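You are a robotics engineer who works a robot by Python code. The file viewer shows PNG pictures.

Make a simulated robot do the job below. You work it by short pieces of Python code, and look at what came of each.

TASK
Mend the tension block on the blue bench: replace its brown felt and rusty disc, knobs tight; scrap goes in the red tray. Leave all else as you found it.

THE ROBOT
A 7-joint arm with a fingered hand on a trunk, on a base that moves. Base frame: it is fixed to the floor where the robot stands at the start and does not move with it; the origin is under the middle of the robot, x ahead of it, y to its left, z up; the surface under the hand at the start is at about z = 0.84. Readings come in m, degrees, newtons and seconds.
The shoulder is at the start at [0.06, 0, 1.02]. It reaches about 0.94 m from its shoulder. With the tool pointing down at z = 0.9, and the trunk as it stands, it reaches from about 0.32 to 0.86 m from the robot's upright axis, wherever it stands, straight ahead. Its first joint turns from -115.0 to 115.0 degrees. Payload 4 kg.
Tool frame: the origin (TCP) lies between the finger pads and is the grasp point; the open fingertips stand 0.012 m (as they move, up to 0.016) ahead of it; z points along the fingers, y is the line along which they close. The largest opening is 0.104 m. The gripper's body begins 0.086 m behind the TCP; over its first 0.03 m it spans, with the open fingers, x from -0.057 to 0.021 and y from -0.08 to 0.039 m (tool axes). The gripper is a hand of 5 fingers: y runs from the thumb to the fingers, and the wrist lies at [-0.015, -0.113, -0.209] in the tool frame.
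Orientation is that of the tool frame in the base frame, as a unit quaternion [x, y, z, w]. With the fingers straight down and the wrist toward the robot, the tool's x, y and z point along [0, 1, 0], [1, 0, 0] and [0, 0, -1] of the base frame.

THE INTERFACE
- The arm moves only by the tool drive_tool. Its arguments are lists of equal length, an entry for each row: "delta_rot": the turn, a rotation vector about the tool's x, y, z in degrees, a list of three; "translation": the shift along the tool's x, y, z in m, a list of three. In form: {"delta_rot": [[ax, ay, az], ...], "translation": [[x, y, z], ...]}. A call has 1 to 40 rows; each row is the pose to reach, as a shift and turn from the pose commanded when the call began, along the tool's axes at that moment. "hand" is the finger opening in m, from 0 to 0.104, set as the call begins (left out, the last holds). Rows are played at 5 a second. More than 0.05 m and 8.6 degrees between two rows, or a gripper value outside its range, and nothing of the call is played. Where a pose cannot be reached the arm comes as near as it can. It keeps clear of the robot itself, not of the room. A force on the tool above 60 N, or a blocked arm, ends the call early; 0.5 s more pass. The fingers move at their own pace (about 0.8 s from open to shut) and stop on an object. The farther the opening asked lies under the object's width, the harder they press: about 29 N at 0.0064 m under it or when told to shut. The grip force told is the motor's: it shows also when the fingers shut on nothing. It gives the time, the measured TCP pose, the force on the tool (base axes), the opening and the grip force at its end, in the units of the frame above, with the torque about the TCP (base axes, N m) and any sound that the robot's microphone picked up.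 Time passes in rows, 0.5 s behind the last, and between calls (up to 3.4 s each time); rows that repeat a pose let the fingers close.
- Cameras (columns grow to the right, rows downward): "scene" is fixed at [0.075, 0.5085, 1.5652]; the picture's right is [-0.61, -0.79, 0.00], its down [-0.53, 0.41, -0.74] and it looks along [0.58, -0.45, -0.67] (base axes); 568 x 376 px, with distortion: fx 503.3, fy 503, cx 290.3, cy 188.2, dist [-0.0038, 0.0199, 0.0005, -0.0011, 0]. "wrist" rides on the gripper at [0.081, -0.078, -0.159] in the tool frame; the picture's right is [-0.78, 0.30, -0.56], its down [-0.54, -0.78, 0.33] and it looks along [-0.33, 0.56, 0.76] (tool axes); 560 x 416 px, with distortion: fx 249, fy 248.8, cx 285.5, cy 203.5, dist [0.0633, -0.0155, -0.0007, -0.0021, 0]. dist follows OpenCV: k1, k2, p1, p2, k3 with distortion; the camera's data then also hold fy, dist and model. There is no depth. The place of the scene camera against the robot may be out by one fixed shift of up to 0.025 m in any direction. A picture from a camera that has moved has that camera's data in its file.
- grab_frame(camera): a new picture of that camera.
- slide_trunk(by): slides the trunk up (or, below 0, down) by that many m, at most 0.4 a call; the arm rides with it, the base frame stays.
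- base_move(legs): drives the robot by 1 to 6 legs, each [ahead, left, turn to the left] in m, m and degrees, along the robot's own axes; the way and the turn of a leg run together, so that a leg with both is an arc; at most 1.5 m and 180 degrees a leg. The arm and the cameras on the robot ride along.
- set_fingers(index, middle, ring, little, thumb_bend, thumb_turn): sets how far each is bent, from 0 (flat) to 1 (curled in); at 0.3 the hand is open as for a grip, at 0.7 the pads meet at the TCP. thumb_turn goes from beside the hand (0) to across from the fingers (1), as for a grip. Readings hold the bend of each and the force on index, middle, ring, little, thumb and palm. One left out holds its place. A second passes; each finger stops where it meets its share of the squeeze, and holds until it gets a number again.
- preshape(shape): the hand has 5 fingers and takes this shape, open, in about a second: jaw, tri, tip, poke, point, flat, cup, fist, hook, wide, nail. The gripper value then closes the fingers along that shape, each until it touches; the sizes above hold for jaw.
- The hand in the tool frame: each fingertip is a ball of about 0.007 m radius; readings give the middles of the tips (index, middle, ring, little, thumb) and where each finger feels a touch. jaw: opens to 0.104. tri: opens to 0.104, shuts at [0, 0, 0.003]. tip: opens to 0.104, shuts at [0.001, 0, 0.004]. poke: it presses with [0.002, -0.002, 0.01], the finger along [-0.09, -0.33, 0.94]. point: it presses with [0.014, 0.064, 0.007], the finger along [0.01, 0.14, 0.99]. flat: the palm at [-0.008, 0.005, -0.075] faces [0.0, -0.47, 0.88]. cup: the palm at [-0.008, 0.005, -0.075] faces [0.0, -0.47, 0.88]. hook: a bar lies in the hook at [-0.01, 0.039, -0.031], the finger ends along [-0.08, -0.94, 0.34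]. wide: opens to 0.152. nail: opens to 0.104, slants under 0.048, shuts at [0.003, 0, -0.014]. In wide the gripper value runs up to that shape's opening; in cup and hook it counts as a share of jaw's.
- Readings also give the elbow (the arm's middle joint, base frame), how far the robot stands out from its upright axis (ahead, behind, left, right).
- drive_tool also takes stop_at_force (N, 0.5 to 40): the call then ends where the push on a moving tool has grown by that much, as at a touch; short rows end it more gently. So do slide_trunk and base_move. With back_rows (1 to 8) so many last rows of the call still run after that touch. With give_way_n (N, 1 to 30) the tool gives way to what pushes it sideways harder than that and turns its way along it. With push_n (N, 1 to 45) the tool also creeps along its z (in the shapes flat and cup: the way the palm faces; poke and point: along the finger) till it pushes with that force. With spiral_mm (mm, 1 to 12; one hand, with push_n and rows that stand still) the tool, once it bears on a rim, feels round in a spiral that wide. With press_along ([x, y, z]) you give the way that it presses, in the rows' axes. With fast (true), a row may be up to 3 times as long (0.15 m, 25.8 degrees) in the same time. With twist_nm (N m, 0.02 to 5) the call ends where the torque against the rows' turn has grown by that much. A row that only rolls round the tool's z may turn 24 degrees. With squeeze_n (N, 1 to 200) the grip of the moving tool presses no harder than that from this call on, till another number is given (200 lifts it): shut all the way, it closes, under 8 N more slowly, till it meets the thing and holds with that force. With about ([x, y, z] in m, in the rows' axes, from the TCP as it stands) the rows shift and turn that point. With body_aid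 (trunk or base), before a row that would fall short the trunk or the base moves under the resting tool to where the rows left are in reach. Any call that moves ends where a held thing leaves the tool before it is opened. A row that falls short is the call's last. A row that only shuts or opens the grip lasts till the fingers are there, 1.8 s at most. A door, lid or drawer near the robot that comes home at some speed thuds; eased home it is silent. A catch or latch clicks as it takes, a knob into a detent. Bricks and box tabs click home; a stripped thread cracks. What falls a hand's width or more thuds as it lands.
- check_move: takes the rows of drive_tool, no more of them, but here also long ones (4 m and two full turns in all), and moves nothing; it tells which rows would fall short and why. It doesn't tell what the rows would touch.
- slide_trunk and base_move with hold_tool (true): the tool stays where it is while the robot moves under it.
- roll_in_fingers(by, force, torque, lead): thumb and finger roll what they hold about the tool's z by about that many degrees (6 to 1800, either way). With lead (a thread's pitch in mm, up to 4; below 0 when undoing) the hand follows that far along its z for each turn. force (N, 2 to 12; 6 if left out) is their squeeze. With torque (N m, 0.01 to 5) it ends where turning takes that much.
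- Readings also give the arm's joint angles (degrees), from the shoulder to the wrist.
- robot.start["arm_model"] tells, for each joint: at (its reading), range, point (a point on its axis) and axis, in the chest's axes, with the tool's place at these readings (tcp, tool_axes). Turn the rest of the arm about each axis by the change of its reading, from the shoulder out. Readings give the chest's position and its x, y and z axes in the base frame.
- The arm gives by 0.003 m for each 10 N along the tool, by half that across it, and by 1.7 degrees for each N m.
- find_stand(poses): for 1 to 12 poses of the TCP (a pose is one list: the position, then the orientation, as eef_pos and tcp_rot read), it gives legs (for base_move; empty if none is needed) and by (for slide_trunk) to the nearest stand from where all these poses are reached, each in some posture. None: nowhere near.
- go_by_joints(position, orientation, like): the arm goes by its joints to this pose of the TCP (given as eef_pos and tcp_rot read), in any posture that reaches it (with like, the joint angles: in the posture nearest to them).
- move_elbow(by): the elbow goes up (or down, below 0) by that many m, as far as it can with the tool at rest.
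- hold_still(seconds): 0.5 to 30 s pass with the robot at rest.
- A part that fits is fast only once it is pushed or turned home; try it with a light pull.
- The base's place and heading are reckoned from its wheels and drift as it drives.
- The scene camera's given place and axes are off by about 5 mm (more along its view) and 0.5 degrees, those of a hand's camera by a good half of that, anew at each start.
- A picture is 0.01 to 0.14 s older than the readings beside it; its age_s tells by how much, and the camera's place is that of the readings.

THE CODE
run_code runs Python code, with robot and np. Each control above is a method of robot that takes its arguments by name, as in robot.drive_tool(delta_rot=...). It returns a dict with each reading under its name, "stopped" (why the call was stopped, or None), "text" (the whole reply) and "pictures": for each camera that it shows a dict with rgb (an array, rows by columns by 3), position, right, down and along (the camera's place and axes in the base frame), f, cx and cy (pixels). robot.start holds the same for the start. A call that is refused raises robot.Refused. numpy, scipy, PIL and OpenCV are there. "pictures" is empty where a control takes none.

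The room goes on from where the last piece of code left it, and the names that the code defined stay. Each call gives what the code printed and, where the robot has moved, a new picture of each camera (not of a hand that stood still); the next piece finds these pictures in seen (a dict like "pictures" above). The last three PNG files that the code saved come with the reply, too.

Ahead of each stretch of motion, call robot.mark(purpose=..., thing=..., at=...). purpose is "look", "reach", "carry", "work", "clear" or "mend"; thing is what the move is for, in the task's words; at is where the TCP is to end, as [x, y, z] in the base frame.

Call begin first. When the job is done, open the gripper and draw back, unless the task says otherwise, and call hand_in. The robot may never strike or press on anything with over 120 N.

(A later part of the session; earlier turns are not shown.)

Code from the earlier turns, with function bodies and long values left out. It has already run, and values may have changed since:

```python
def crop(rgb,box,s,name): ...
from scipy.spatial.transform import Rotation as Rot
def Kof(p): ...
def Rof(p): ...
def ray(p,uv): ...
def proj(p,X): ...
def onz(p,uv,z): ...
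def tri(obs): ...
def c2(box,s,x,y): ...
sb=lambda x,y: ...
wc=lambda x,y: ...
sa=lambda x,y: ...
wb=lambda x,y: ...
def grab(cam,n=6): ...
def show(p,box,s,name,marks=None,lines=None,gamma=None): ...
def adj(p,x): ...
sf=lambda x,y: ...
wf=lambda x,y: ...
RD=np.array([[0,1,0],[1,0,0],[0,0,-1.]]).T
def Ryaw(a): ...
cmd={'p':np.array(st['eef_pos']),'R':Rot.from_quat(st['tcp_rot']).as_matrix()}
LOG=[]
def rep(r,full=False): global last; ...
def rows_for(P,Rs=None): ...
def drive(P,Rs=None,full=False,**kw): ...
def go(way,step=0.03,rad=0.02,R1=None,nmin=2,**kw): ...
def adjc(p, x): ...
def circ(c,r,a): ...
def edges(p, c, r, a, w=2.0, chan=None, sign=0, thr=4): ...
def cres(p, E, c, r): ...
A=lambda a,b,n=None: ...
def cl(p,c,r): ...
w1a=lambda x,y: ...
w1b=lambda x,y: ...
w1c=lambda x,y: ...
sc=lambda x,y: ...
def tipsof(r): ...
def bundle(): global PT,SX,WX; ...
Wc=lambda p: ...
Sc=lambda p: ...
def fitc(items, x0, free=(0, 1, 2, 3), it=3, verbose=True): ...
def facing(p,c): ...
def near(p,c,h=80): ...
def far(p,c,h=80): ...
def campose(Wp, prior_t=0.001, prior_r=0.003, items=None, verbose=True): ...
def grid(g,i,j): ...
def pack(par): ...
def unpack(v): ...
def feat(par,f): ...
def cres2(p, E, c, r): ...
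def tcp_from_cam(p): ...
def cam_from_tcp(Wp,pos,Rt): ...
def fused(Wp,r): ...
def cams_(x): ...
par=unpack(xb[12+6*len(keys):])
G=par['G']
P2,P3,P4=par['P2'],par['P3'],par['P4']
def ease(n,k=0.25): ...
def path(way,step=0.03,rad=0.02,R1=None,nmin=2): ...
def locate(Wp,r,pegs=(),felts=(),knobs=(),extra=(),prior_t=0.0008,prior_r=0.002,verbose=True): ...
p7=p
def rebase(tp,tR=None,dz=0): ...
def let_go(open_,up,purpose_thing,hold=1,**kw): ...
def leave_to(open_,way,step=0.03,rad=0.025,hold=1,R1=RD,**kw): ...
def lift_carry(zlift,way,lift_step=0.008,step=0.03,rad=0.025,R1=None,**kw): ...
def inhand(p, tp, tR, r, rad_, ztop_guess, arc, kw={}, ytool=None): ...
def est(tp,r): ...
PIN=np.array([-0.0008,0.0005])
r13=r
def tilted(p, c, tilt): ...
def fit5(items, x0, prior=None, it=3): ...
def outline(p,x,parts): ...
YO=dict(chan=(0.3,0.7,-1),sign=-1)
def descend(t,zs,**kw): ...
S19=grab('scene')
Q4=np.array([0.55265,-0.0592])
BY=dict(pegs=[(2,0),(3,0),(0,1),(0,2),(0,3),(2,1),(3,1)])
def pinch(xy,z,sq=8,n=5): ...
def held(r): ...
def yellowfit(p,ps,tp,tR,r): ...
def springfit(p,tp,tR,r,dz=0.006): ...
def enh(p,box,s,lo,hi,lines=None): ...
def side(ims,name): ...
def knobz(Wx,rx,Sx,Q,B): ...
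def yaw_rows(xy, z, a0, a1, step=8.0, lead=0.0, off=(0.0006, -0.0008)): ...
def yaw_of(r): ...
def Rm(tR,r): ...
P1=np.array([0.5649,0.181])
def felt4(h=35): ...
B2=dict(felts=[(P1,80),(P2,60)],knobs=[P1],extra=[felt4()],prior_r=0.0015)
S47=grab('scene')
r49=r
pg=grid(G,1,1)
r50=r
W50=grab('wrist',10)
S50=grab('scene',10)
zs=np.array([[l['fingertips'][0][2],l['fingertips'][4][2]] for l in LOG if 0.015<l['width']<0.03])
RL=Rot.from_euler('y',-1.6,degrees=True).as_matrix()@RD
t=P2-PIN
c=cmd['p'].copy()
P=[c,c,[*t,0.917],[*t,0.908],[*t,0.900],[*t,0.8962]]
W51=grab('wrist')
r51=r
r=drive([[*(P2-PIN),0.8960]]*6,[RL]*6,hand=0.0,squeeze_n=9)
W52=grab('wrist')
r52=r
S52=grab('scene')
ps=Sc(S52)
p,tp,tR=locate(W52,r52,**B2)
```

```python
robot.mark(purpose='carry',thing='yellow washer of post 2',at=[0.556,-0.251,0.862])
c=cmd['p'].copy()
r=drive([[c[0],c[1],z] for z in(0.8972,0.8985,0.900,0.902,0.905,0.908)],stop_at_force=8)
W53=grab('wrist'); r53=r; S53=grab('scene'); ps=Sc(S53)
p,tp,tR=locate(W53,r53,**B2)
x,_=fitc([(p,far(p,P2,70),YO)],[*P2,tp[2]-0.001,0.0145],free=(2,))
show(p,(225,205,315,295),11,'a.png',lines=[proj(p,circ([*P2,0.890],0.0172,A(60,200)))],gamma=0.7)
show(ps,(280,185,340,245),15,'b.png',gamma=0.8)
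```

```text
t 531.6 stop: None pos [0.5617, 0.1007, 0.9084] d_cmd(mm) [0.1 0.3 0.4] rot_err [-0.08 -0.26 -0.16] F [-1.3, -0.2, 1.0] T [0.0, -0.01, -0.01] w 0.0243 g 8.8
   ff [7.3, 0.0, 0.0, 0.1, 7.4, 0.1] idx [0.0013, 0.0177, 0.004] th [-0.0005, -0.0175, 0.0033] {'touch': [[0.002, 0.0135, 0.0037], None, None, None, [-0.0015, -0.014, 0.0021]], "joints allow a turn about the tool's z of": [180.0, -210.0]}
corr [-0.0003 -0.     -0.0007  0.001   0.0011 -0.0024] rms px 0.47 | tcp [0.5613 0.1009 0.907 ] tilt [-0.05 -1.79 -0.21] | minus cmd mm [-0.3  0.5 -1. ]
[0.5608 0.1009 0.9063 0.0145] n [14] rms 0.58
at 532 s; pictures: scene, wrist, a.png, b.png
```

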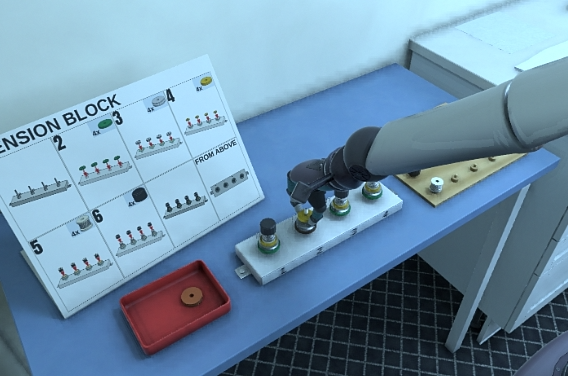

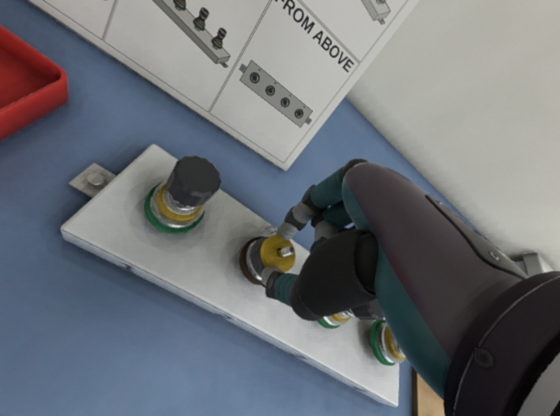

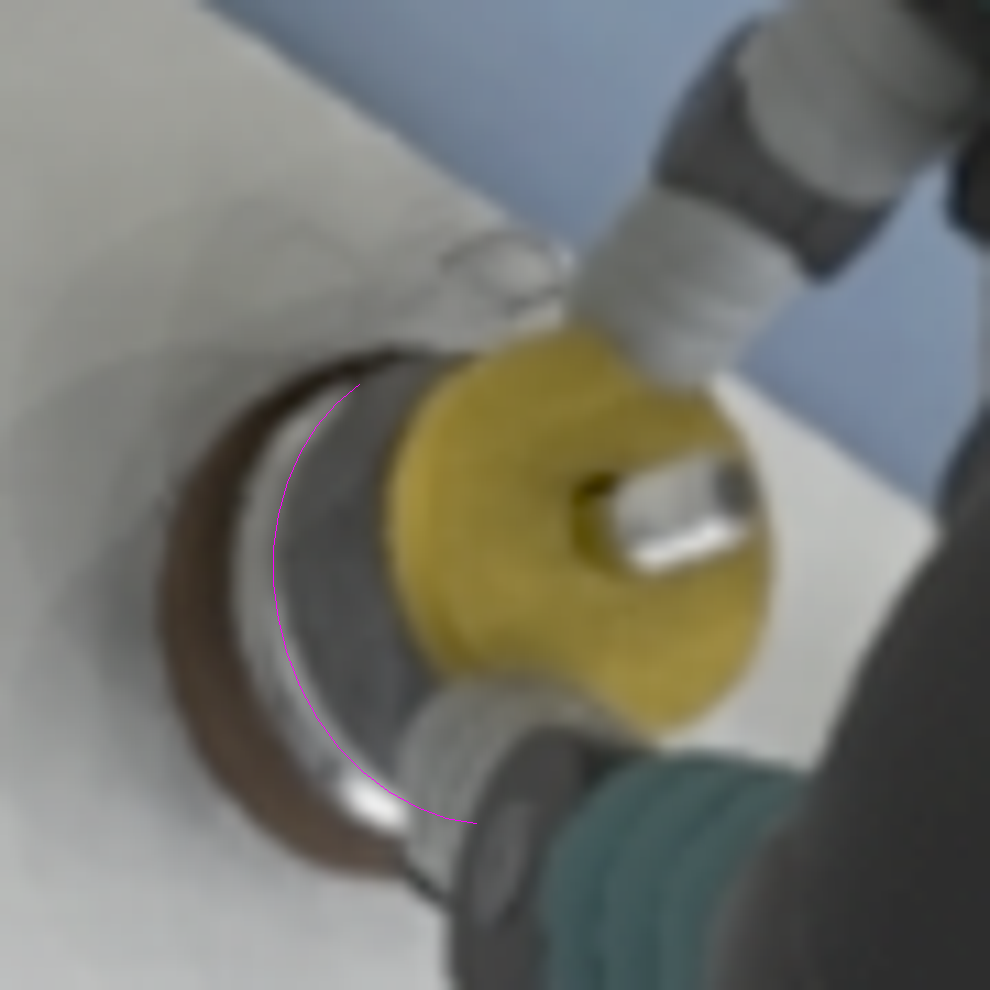

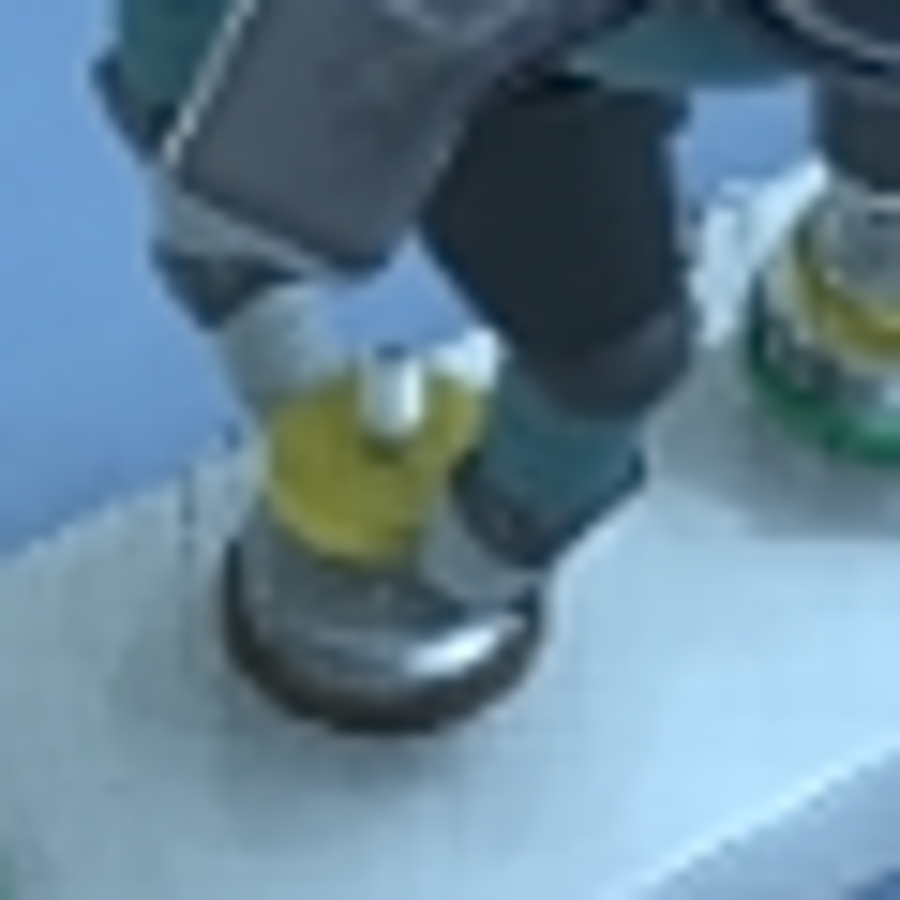

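```python
pg=grid(G,1,1); t=pg-[-0.0002,0.0005]+[0.0,0.003]; c=cmd['p'].copy()
r=lift_carry(0.934,[[c[0],c[1],0.968],[c[0],-0.10,0.965],[*t,0.925],[*t,0.880]],R1=RL,step=0.04,rad=0.03)
W54=grab('wrist'); r54=r; S54=grab('scene'); ps=Sc(S54)
p,tp,tR=locate(W54,r54,**BY)
inhand(p,tp,tR,r,0.0033,tp[2]-0.001,A(0,360),dict(w=2.0,chan=(0.3,0.7,-1),sign=1)); print(pg)
x=yellowfit(p,ps,tp,tR,r)
show(p,(215,205,315,305),9,'a.png',lines=[cl(p,[*pg,par['zc']],par['rc'])]+outline(p,x,[(0,0.0145,A(0,360)),(0,0.0033,A(0,360))]),gamma=0.7)
```

```text
t 536.4 stop: None pos [0.556, -0.2503, 0.8813] d_cmd(mm) [ 1.2 -1.9  1.3] rot_err [ 0.   -0.18 -0.16] F [0.8, -0.2, 0.0] T [0.0, -0.03, 0.01] w 0.0221 g 9.4
   ff [8.3, 0.1, 0.0, 0.0, 8.3, 0.1] idx [0.0006, 0.0181, 0.0046] th [0.0, -0.019, 0.0021] {'touch': [[0.0005, 0.0134, 0.0046], None, None, None, [-0.0006, -0.0148, 0.0028]], "joints allow a turn about the tool's z of": [200.0, -150.0]}
corr [-0.0001 -0.0011  0.0003  0.0011 -0.0002  0.0019] rms px 0.17 | tcp [ 0.5562 -0.2504  0.8815] tilt [ 0.05 -1.84 -0.06] | minus cmd mm [ 1.3 -2.   1.5]
touch mid [-0.     -0.0007  0.0037] tips mid [ 0.0003 -0.0004  0.0033]
   tool [-0.0013  0.0009  0.003 ] base [ 0.5571 -0.2518  0.8785]
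   tool [-0.0008  0.0004  0.002 ] base [ 0.5566 -0.2512  0.8795]
   tool [-0.0003 -0.0001  0.001 ] base [ 0.5561 -0.2507  0.8805]
   tool [ 0.0002 -0.0006 -0.    ] base [ 0.5556 -0.2502  0.8815]
   tool [ 0.0007 -0.0011 -0.001 ] base [ 0.5551 -0.2497  0.8825]
[ 0.5546 -0.2509]
pinch [ 0.5557 -0.2503  0.8779]
centre [ 0.556  -0.2507  0.8809] tilt deg [1.  1.1] n [16, 6, 8, 15, 11] rms 0.33
at 536 s; pictures: scene, wrist, a.png
```

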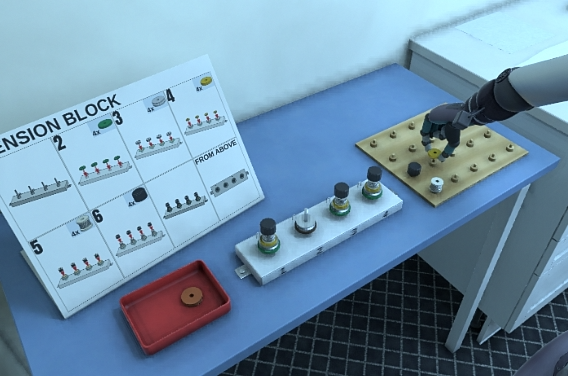

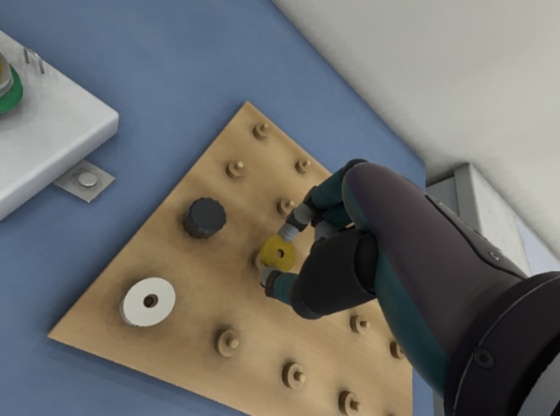

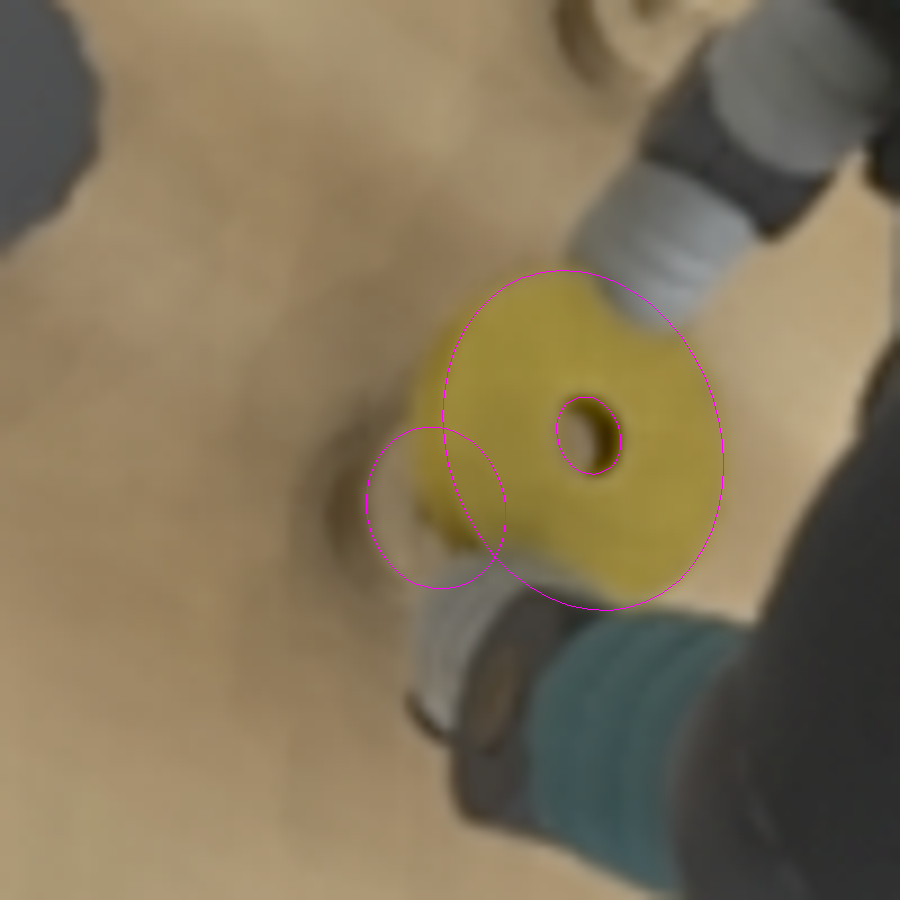

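```python
def descend(t,zs,R=None,**kw):
    c=cmd['p']; P=[[*t,z] for z in zs]; P[0]=[*(0.75*np.array(t)+0.25*c[:2]),zs[0]]
    return drive(P,[RL if R is None else R]*len(P),**kw)
offs=np.array([0.5558,-0.2505])-tp[:2]; rebase(est(tp,r),Rm(tR,r)); t=pg-offs
r=descend(t,[0.877,0.873,0.870,0.867,0.8645,0.8625,0.8612],stop_at_force=5)
W55=grab('wrist'); r55=r
p,tp,tR=locate(W55,r55,**BY)
x,_=fitc([(p,far(p,pg,70),YO)],[*pg,0.861,0.0145],free=(2,))
show(p,(215,205,315,305),8,'b.png',lines=[cl(p,[*pg,0.8608],0.0145)],gamma=0.7)
assert not r['stopped'] and x[2]<0.8635
rebase(est(tp,r),Rm(tR,r),-0.0004); c=cmd['p']; t=np.array([*(P2-PIN),0.8925])-[0,0.003,-0.001]
robot.mark(purpose='reach',thing='disc of post 2',at=[float(t[0]),float(t[1]),0.891])
r=leave_to(0.048,[[c[0],c[1],0.925],[c[0],-0.12,0.965],[t[0],t[1],0.965],t],hold=2,step=0.04,R1=RL)
W56=grab('wrist'); r56=r
p,tp,tR=locate(W56,r56,**B2)
print('tips',tp+np.array(r['fingertips'])[[0,4]]@tR.T)
show(p,(215,205,315,305),9,'a.png',lines=[cl(p,[*P2,0.890],0.0172),proj(p,[[*P2,0.89],[*P2,0.9218]])],gamma=0.7)
```

```text
t 538.1 stop: None pos [0.5535, -0.251, 0.8621] d_cmd(mm) [-1.5 -0.2  0.9] rot_err [ 0.   -0.18  0.  ] F [0.4, 0.3, -1.3] T [0.0, 0.02, 0.01] w 0.0219 g 8.6
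   ff [8.5, 0.0, 0.1, 0.0, 8.1, 0.1] idx [0.0006, 0.0181, 0.0046] th [-0.0009, -0.0188, 0.0033] {'touch': [[0.0011, 0.0143, 0.0026], None, None, None, [-0.0023, -0.0134, 0.0029]], "joints allow a turn about the tool's z of": [210.0, -160.0]}
corr [ 0.0008 -0.0012 -0.0001  0.0016 -0.0007  0.0016] rms px 0.2 | tcp [ 0.5545 -0.251   0.8617] tilt [ 0.08 -1.85  0.07] | minus cmd mm [-0.5 -0.2  0.5]
[ 0.5546 -0.2509  0.8621  0.0145] n [13] rms 0.47
t 543.3 stop: None pos [0.5586, 0.1002, 0.8926] d_cmd(mm) [-3.   2.8 -0.9] rot_err [-0.4   0.06 -0.17] F [-0.3, -1.1, 1.0] T [0.0, -0.05, 0.0] w 0.0489 g 0.1
   ff [0.0, 0.8, 0.1, 0.0, 0.0, 0.0] idx [-0.0001, 0.0308, 0.0037] th [-0.0007, -0.0321, 0.0027] {'touch': [None, [-0.0022, 0.0021, -0.029], None, None, None], "joints allow a turn about the tool's z of": [180.0, -210.0]}
corr [-0.0001  0.0003 -0.0008  0.003   0.0007 -0.0016] rms px 0.5 | tcp [0.5597 0.1004 0.891 ] tilt [-0.17 -1.57 -0.2 ] | minus cmd mm [-2.   2.9 -2.5]
tips [[0.5905 0.1002 0.8881]
 [0.5276 0.0998 0.8874]]
at 543 s; pictures: scene, wrist, b.png, a.png
```

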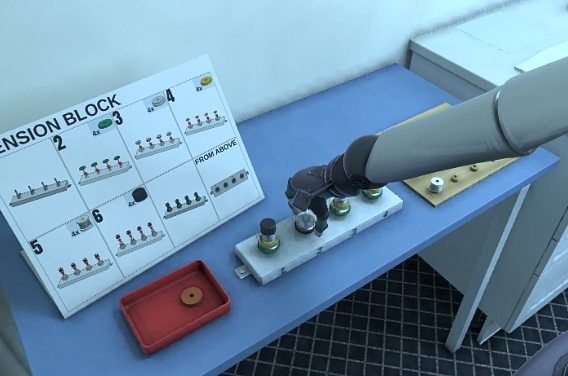

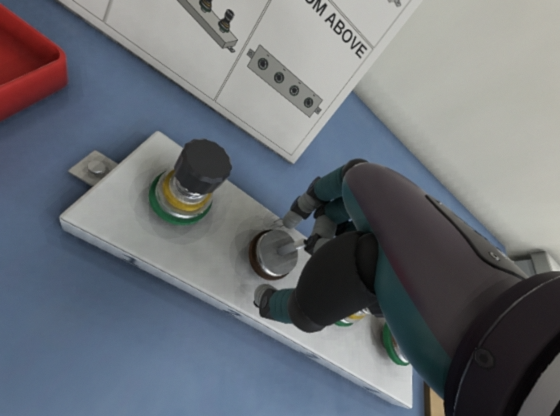

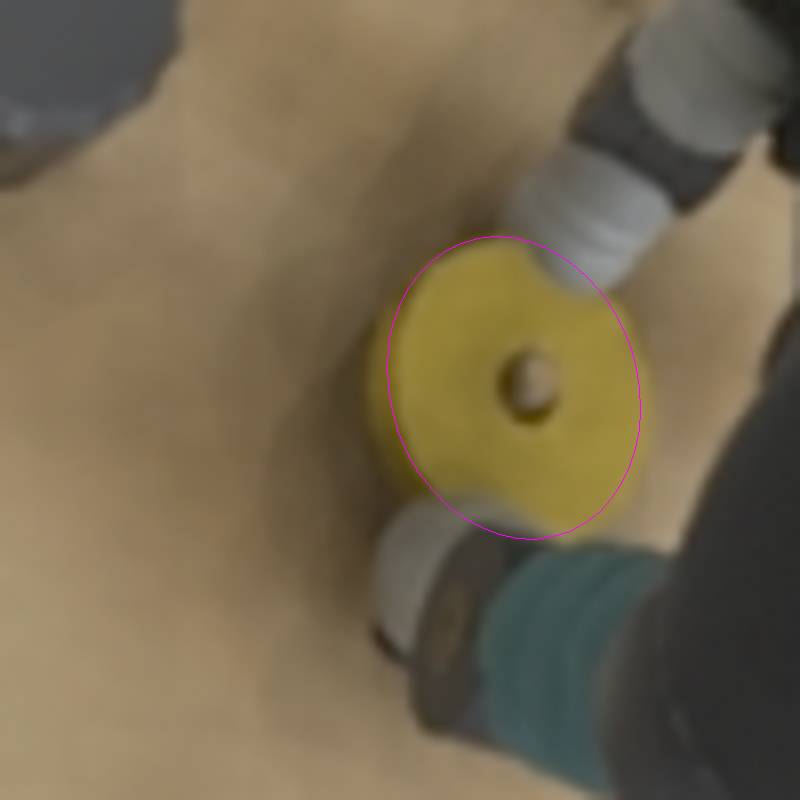

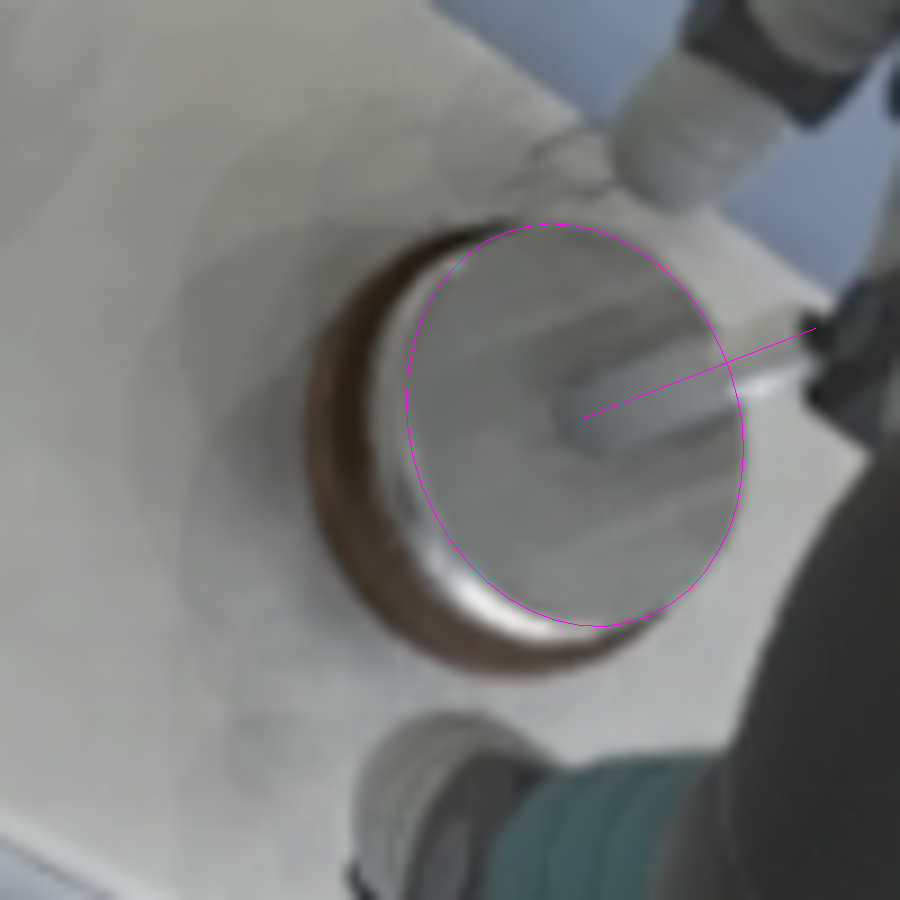

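```python
def pinch(xy,z,sq=8,n=6,R=None):
    return drive([[*xy,z]]*n,[RL if R is None else R]*n,hand=0.0,squeeze_n=sq)
rebase(est(tp,r),Rm(tR,r))
r=pinch(P2-PIN-[0,0.0003],0.8907,sq=8)
assert held(r)
pg=grid(G,0,1); t=pg-[-0.001,0.0007]+[-0.001,0.0025]
robot.mark(purpose='carry',thing='disc of post 2',at=[float(t[0]),float(t[1]),0.865])
c=cmd['p'].copy()
r=lift_carry(0.937,[[c[0],c[1],0.970],[0.53,-0.10,0.967],[*t,0.93],[*t,0.883]],R1=RL,step=0.04,rad=0.03,lift_step=0.007)
W57=grab('wrist'); r57=r; S57=grab('scene'); ps=Sc(S57)
BD=dict(pegs=[(2,0),(3,0),(0,2),(0,3),(0,4),(2,1),(3,1)])
p,tp,tR=locate(W57,r57,**BD)
if held(r): inhand(p,tp,tR,r,0.0172,tp[2]-0.0007,A(215,335),dict(w=2.5)); inhand(p,tp,tR,r,0.0033,tp[2]-0.0007,A(0,360),dict(w=2.5))
print(pg)
show(p,(215,205,315,305),9,'a.png',lines=[cl(p,[*pg,par['zc']],par['rc'])],gamma=0.7)
show(ps,(280,185,340,245),12,'b.png',gamma=0.8)
```

```text
t 545.0 stop: None pos [0.5615, 0.0986, 0.8895] d_cmd(mm) [-0.1 -1.5 -1.2] rot_err [-0.09  0.38  0.49] F [0.9, 0.3, 0.1] T [-0.01, -0.02, -0.04] w 0.0303 g 7.6
   ff [6.5, 0.1, 0.1, 0.0, 6.6, 0.0] idx [0.0011, 0.0209, 0.0037] th [0.0001, -0.022, 0.0032] {'mean force': [-0.06, 0.11, 0.37], 'touch': [[0.001, 0.0164, 0.0033], None, None, None, [-0.0007, -0.0158, 0.0032]], "joints allow a turn about the tool's z of": [180.0, -210.0]}
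t 550.8 stop: None pos [0.4953, -0.2496, 0.8839] d_cmd(mm) [ 2.9 -3.7  0.9] rot_err [-0.01  0.3   0.49] F [-0.1, -0.6, 0.6] T [0.0, -0.03, 0.01] w 0.0279 g 7.9
   ff [7.2, 0.1, 0.0, 0.0, 7.2, 0.0] idx [0.0011, 0.0209, 0.0037] th [0.0008, -0.0216, 0.002] {'touch': [[0.0015, 0.0167, 0.0041], None, None, None, [0.0012, -0.0158, 0.0026]], "joints allow a turn about the tool's z of": [220.0, -170.0]}
corr [-0.0002 -0.0002 -0.0004  0.0013  0.0005 -0.0008] rms px 0.11 | tcp [ 0.4958 -0.2494  0.8837] tilt [ 0.04 -1.26  0.4 ] | minus cmd mm [ 3.5 -3.4  0.7]
touch mid [0.0014 0.0004 0.0034] tips mid [ 0.001  -0.0004  0.0029]
   tool [-0.0003  0.0018  0.0027] base [ 0.4977 -0.2497  0.881 ]
   tool [0.0003 0.0013 0.0017] base [ 0.4971 -0.249   0.882 ]
   tool [0.0009 0.0008 0.0007] base [ 0.4966 -0.2484  0.883 ]
   tool [ 0.0015  0.0003 -0.0003] base [ 0.4961 -0.2478  0.884 ]
   tool [ 0.0022 -0.0002 -0.0013] base [ 0.4956 -0.2472  0.885 ]
touch mid [0.0014 0.0004 0.0034] tips mid [ 0.001  -0.0004  0.0029]
   tool [-0.0001  0.0017  0.0027] base [ 0.4976 -0.2495  0.881 ]
   tool [0.0004 0.0012 0.0017] base [ 0.4971 -0.2489  0.882 ]
   tool [0.0009 0.0007 0.0007] base [ 0.4966 -0.2484  0.883 ]
   tool [ 0.0014  0.0002 -0.0003] base [ 0.496  -0.2479  0.884 ]
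   tool [ 0.002  -0.0003 -0.0013] base [ 0.4955 -0.2474  0.885 ]
[ 0.4924 -0.2477]
at 551 s; pictures: scene, wrist, a.png, b.png
```

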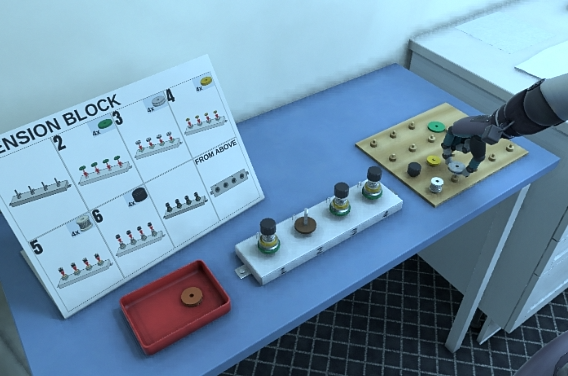

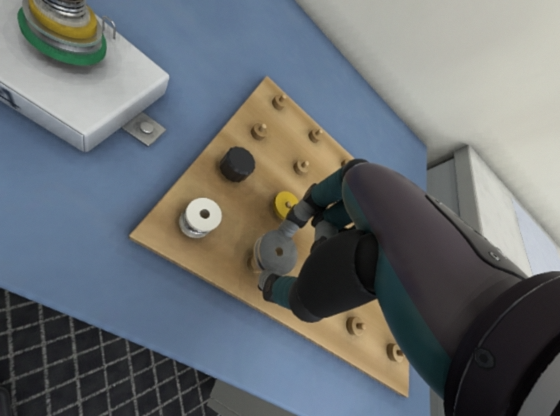

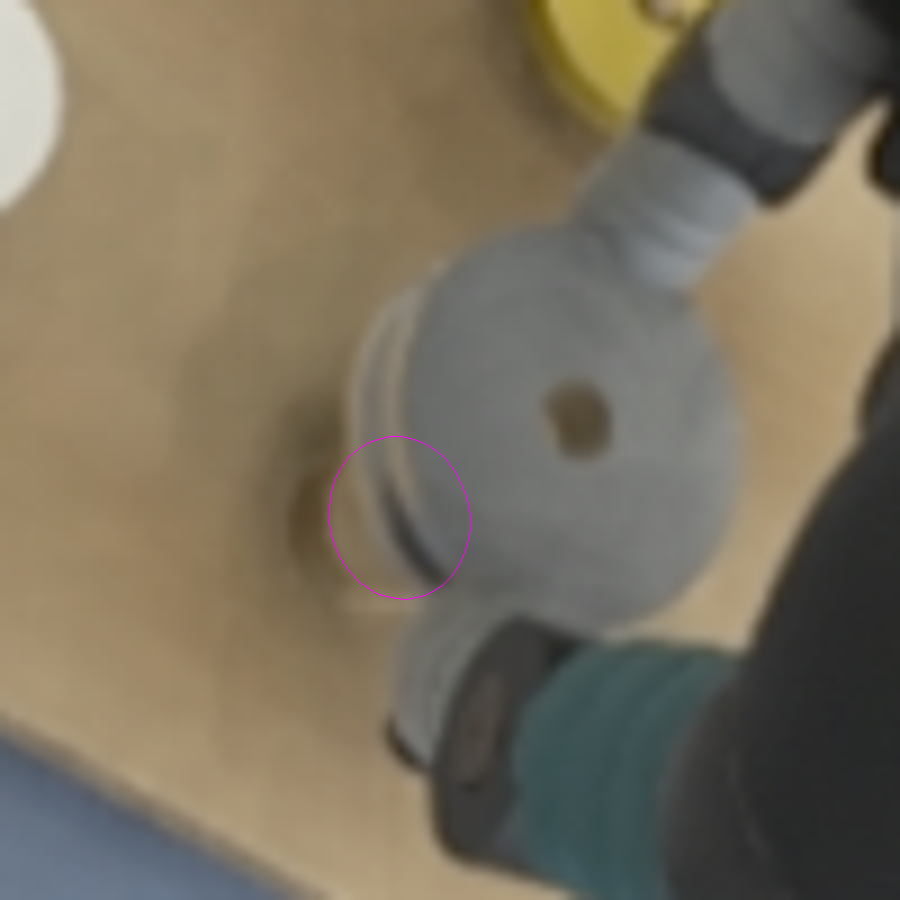

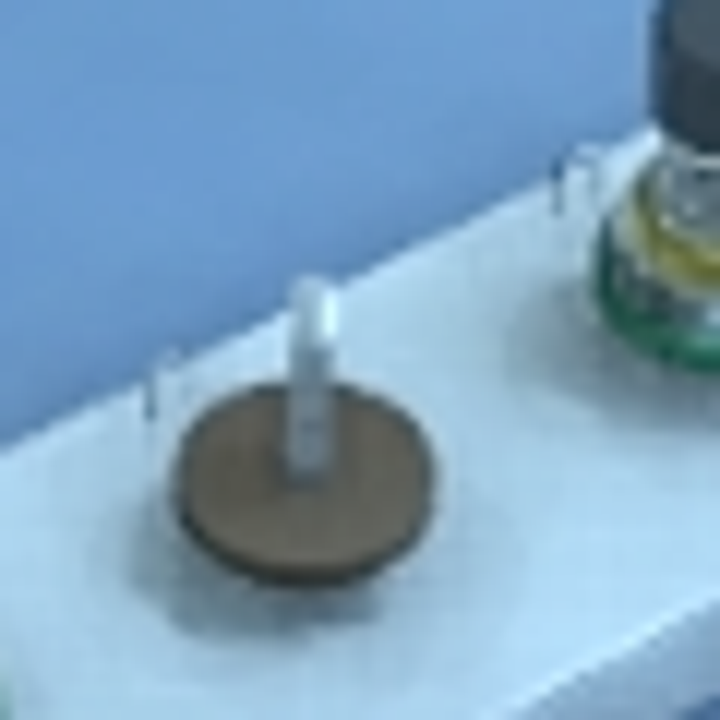

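```python
offs=np.array([0.4961,-0.2479])-tp[:2]; rebase(est(tp,r),Rm(tR,r)); t=pg-offs
r=descend(t,[0.880,0.876,0.873,0.870,0.8675,0.8655,0.8640],stop_at_force=5)
W58=grab('wrist'); r58=r
p,tp,tR=locate(W58,r58,**BD)
x,_=fitc([(p,A(215,335),{})],[*pg,0.865,0.0172],free=(2,))
show(p,(215,205,315,305),8,'a.png',lines=[cl(p,[*pg,0.8648],0.0172)],gamma=0.7)
f7=lambda x,y:c2((20,55),9,x,y)
for bt,tpx in(((980,525),(990,425)),((1085,600),(1100,510))):
    B=onz(p7,f7(*bt),0.8645); zz=np.arange(0.87,0.89,0.0005); d=[np.linalg.norm(proj(p7,[[B[0],B[1],z]])[0]-f7(*tpx)) for z in zz]; print('guide leg from post',B[:2]-Q4,'top z',zz[np.argmin(d)])
ps=Sc(S57)
print('brown'); fitc([(ps,far(ps,P2,80),{})],[*P2,0.881,0.02],free=(2,3)); fitc([(ps,near(ps,P2,70),{})],[*P2,0.876,0.02],free=(2,))
ps=Sc(S19)
print('green 4'); fitc([(ps,far(ps,Q4,80),{})],[*Q4,0.881,0.02],free=(2,3)); fitc([(ps,near(ps,Q4,70),{})],[*Q4,0.876,0.02],free=(2,))
```

```text
t 552.6 stop: None pos [0.4914, -0.2476, 0.8642] d_cmd(mm) [-0.7  1.6  0.2] rot_err [ 0.08 -0.1   0.  ] F [0.3, -1.2, 2.5] T [0.0, 0.02, -0.01] w 0.0276 g 8.2
   ff [7.4, 0.0, 0.0, 0.1, 7.5, 0.0] idx [0.0011, 0.0209, 0.0037] th [0.0013, -0.0201, 0.0034] {'touch': [[0.0009, 0.0169, 0.004], None, None, None, [0.0009, -0.016, 0.0034]], "joints allow a turn about the tool's z of": [230.0, -170.0]}
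corr [ 0.0005 -0.0011  0.0005  0.0002 -0.0018 -0.0017] rms px 0.16 | tcp [ 0.4919 -0.2484  0.8646] tilt [ 0.14 -1.89 -0.11] | minus cmd mm [-0.2  0.8  0.6]
[ 0.4924 -0.2477  0.8644  0.0172] n [15] rms 0.41
guide leg from post [0.0362 0.0014] top z 0.8754999999999994
guide leg from post [ 0.0358 -0.0063] top z 0.8749999999999994
brown
[0.5608 0.1009 0.8812 0.02  ] n [20] rms 0.15
[0.5608 0.1009 0.8764 0.02  ] n [18] rms 0.2
green 4
[ 0.5526 -0.0592  0.8814  0.0197] n [20] rms 0.29
[ 0.5526 -0.0592  0.8813  0.02  ] n [14] rms 0.48
at 553 s; pictures: scene, wrist, a.png
```

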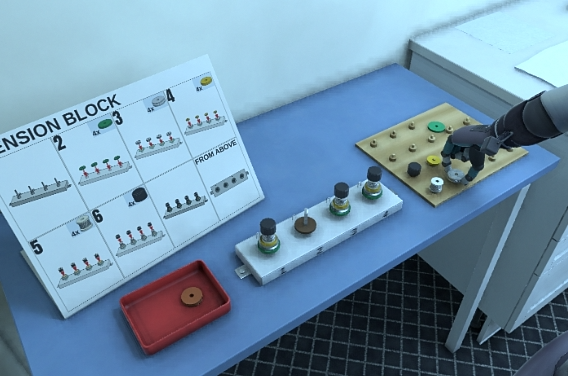

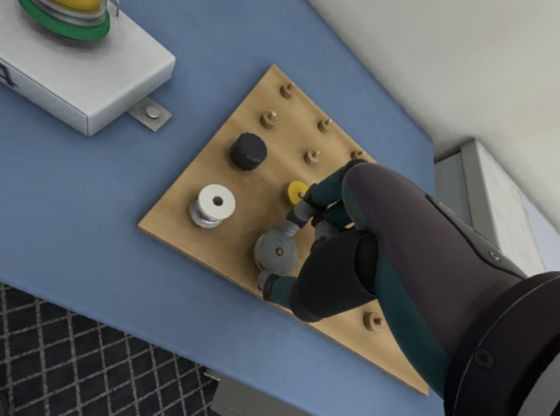

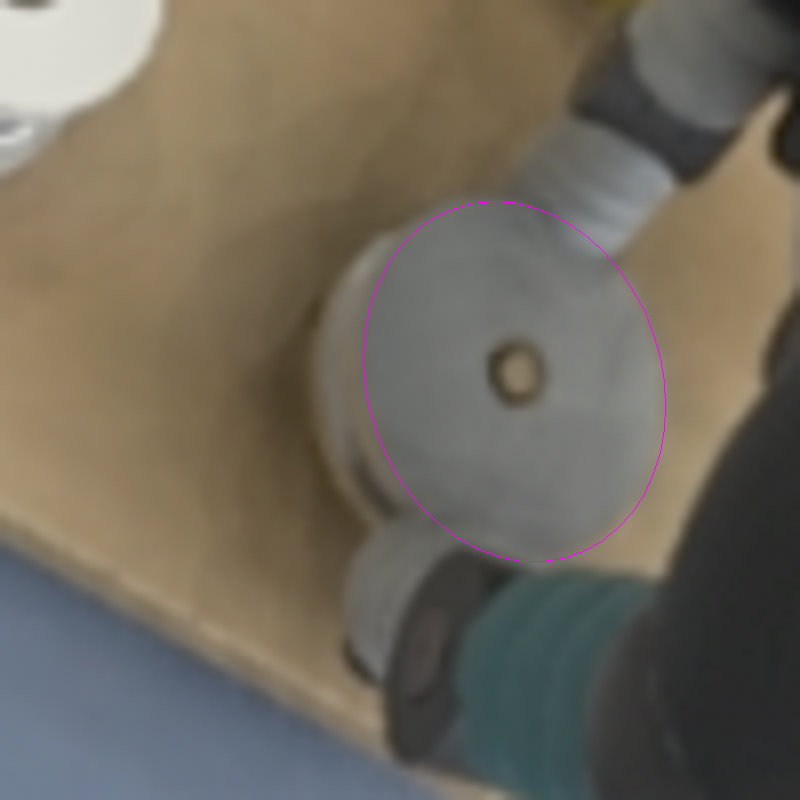

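```python
PC=np.array([0.0005,-0.0006,0.0035])
RB=Rot.from_euler('z',25,degrees=True).as_matrix()@Rot.from_euler('x',7,degrees=True).as_matrix()@RL
tb=np.array([*P2,0.8785])-RB@PC
rebase(est(tp,r),Rm(tR,r),-0.0005); c=cmd['p']; t=tb+[0,0,0.014]-[-0.0025,0.003,-0.0015]
robot.mark(purpose='reach',thing='brown felt',at=[float(v) for v in tb])
r=leave_to(0.051,[[c[0],c[1],0.93],[0.52,-0.12,0.97],[t[0],t[1],0.97],t],hold=2,step=0.04,R1=RB)
W59=grab('wrist'); r59=r; S59=grab('scene')
B2r=dict(felts=[(P1,80),(P2,70)],knobs=[P1],extra=[([*P2,0.8812],0.02,'f',40,{})],prior_r=0.0015)
p,tp,tR=locate(W59,r59,**B2r)
print('tips',tp+np.array(r['fingertips'])[[0,4]]@tR.T,'want',tb)
show(p,(205,195,325,315),8,'a.png',lines=[cl(p,[*P2,0.8812],0.02),proj(p,[[*P2,0.8812],[*P2,0.9218]])],gamma=0.7)
```

```text
t 558.9 stop: None pos [0.5633, 0.0983, 0.8951] d_cmd(mm) [-0.9  1.  -2.3] rot_err [-0.18 -0.14 -0.28] F [0.1, -0.3, 0.2] T [-0.01, 0.01, -0.01] w 0.0519 g 0.0
   ff [0.0, 0.0, 0.0, 0.1, 0.0, 0.0] idx [0.0001, 0.0331, 0.0037] th [0.0, -0.0342, 0.0032] {"joints allow a turn about the tool's z of": [200.0, -180.0]}
corr [-0.0002  0.0006 -0.0002  0.0014  0.0003 -0.0053] rms px 0.39 | tcp [0.5634 0.0989 0.8951] tilt [ 7.12 -0.18 24.26] | minus cmd mm [-0.8  1.6 -2.3]
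tips [[0.5934 0.113  0.8924]
 [0.5321 0.0853 0.891 ]] want [0.5617 0.1003 0.8819]
at 559 s; pictures: scene, wrist, a.png
```

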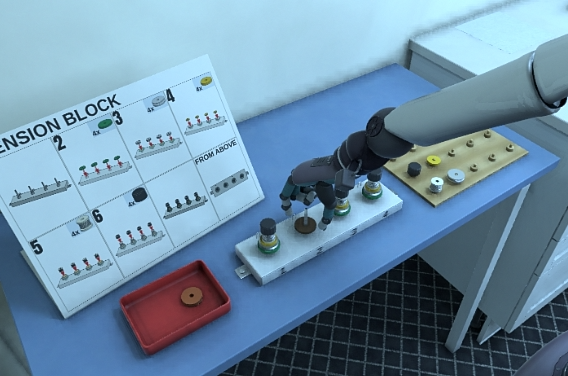

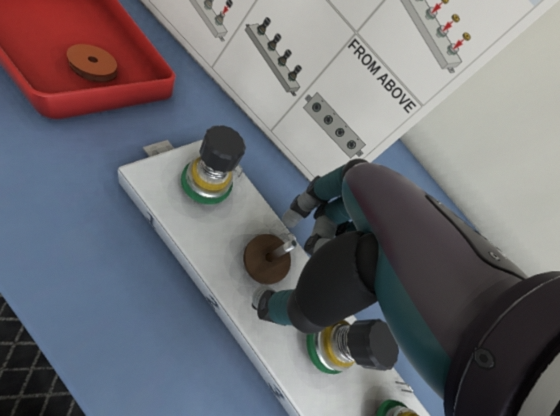

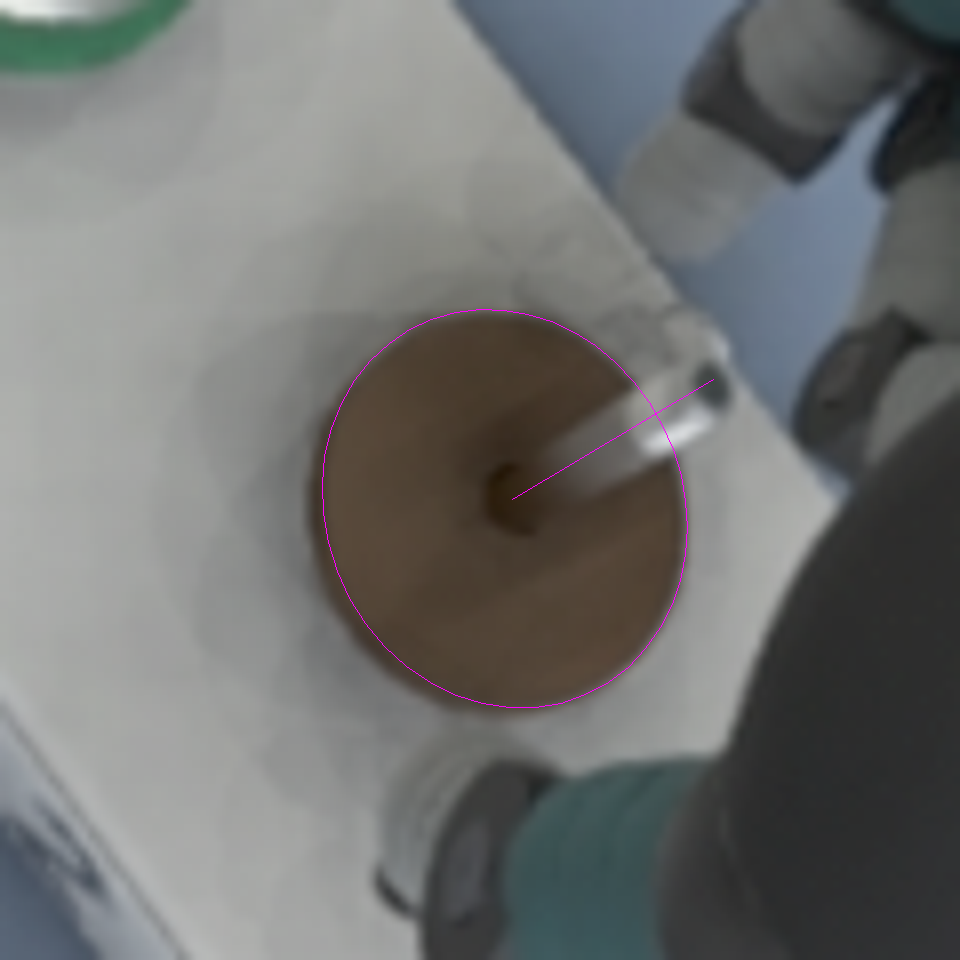

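```python
B2r=dict(felts=[(P1,80),(P2,70),(P3,50)],knobs=[P1,P3],extra=[([*P2,0.8812],0.02,'f',40,{})],prior_r=0.0015)
p,tp,tR=locate(W59,r59,**B2r)
rebase(est(tp,r59),Rm(tR,r59))
r=descend(tb[:2],[0.892,0.888,0.8845,tb[2]],R=RB,stop_at_force=5)
W60=grab('wrist'); r60=r
p,tp,tR=locate(W60,r60,**B2r)
print('tips',tp+np.array(r['fingertips'])[[0,4]]@tR.T)
assert not r['stopped']
rebase(est(tp,r),Rm(tR,r))
r=pinch(tb[:2],tb[2],sq=8,R=RB,n=4)
W61=grab('wrist'); r61=r; S61=grab('scene')
p,tp,tR=locate(W61,r61,**B2r)
print('tips',tp+np.array(r['fingertips'])[[0,4]]@tR.T)
print([None if q is None else tp+tR@np.array(q) for q in r.get('touch',[])])
show(p,(205,195,325,315),8,'a.png',lines=[cl(p,[*P2,0.8812],0.02),proj(p,[[*P2,0.8812],[*P2,0.9218]])],gamma=0.7)
show(Sc(S61),(275,180,355,250),12,'b.png',gamma=0.8)
```

```text
corr [ 0.0005  0.0004 -0.0005  0.0009  0.0016 -0.0006] rms px 0.47 | tcp [0.564  0.0991 0.8947] tilt [ 7.11 -0.09 24.53] | minus cmd mm [-0.2  1.8 -2.8]
t 560.2 stop: None pos [0.562, 0.0992, 0.8837] d_cmd(mm) [ 0.3 -1.1  1.8] rot_err [-0.11 -0.08  0.23] F [-0.4, -0.5, -0.2] T [0.0, -0.03, 0.03] w 0.0519 g 0.1
   ff [0.0, 0.0, 0.0, 0.1, 0.0, 0.0] idx [0.0001, 0.0331, 0.0037] th [0.0, -0.0342, 0.0032] {"joints allow a turn about the tool's z of": [200.0, -180.0]}
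corr [-0.0003  0.0005 -0.0014  0.0013  0.0008 -0.0012] rms px 0.41 | tcp [0.5609 0.0993 0.8821] tilt [ 7.11 -0.01 24.99] | minus cmd mm [-0.7 -1.   0.1]
tips [[0.5908 0.1138 0.8793]
 [0.5299 0.0853 0.878 ]]
t 561.5 stop: None pos [0.5631, 0.0994, 0.8825] d_cmd(mm) [ 1.4 -0.9  0.6] rot_err [0.04 0.38 0.16] F [0.1, 0.0, -0.8] T [-0.02, -0.01, 0.05] w 0.0358 g 7.4
   ff [7.2, 0.0, 0.1, 0.0, 7.2, 0.0] idx [0.0006, 0.023, 0.0038] th [-0.0008, -0.0252, 0.0027] {'mean force': [0.02, 0.01, 0.19], 'touch': [[-0.0001, 0.0192, 0.0033], None, None, None, [0.0011, -0.0198, 0.0033]], "joints allow a turn about the tool's z of": [200.0, -180.0]}
corr [-0.0008  0.001  -0.0014  0.0014  0.0004 -0.0002] rms px 0.48 | tcp [0.562  0.1007 0.8816] tilt [ 7.48  0.32 25.02] | minus cmd mm [ 0.4  0.4 -0.3]
tips [[0.5825 0.1114 0.8784]
 [0.5394 0.0897 0.8783]]
[array([0.5794, 0.1091, 0.8788]), None, None, None, array([0.5435, 0.0937, 0.878 ])]
at 562 s; pictures: scene, wrist, a.png, b.png
```

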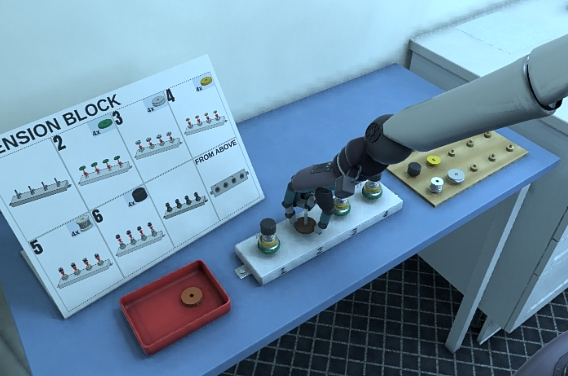

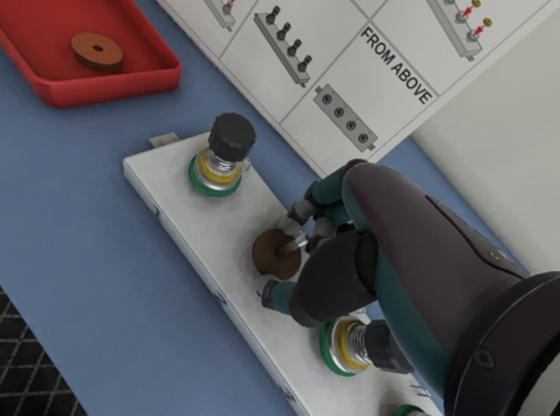

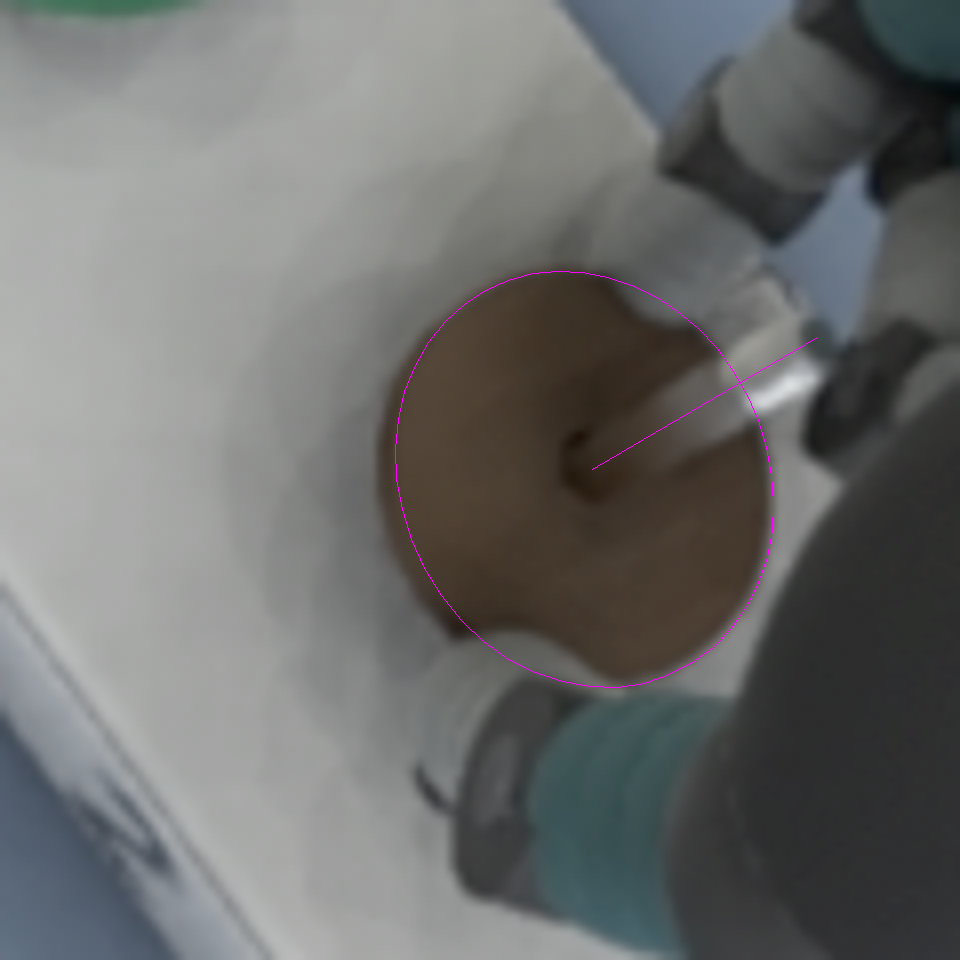

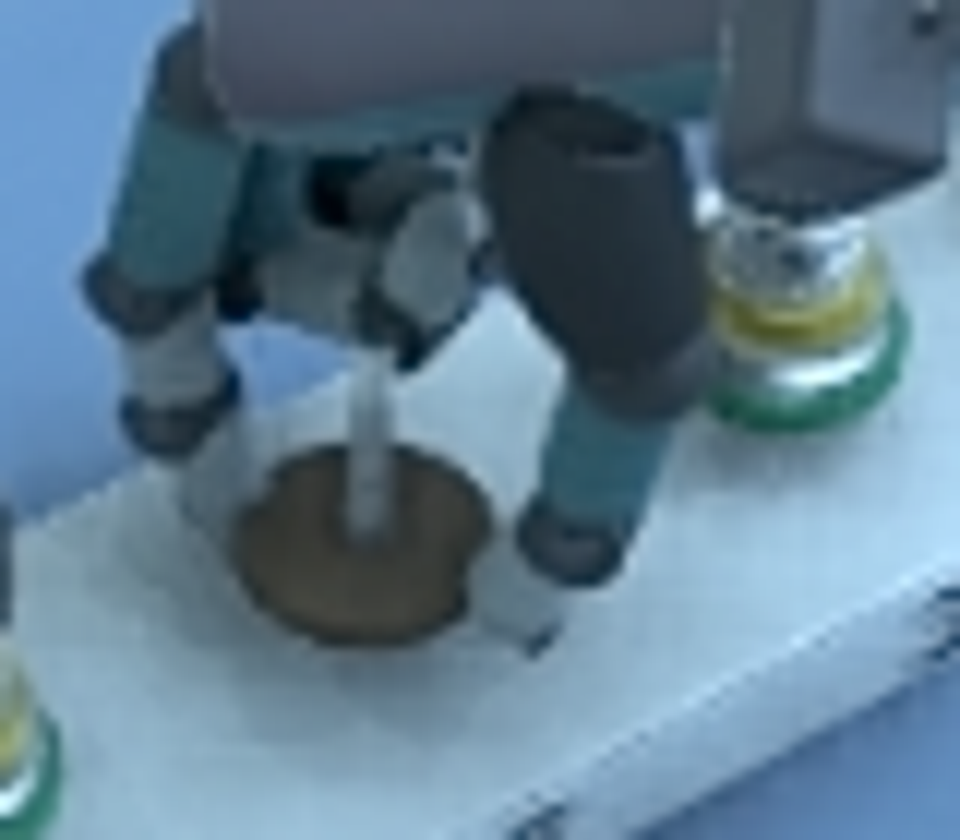

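```python
rebase(est(tp,r),Rm(tR,r)); c=cmd['p'].copy(); t=np.array([0.573,0.388])
robot.mark(purpose='carry',thing='brown felt',at=[0.573,0.388,0.858])
r=lift_carry(0.934,[[c[0],c[1],0.968],[0.57,0.26,0.965],[*t,0.92],[*t,0.8595]],R1=RL,step=0.04,rad=0.03,lift_step=0.007)
W62=grab('wrist'); r62=r; S62=grab('scene')
show(Sc(S62),(100,200,280,370),5,'a.png')
```

```text
t 566.8 stop: None pos [0.5739, 0.3872, 0.8599] d_cmd(mm) [ 0.9 -0.8  0.4] rot_err [ 0.16 -0.51 -0.16] F [-0.9, 0.4, 0.1] T [0.01, 0.02, -0.01] w 0.0338 g 8.1
   ff [7.9, 0.1, 0.1, 0.0, 7.8, 0.0] idx [0.0002, 0.0223, 0.0039] th [-0.0001, -0.0256, 0.0033] {'touch': [[0.0007, 0.0183, 0.0045], None, None, None, [0.0014, -0.02, 0.0027]], "joints allow a turn about the tool's z of": [80.0, -140.0]}
at 567 s; pictures: scene, wrist, a.png
```

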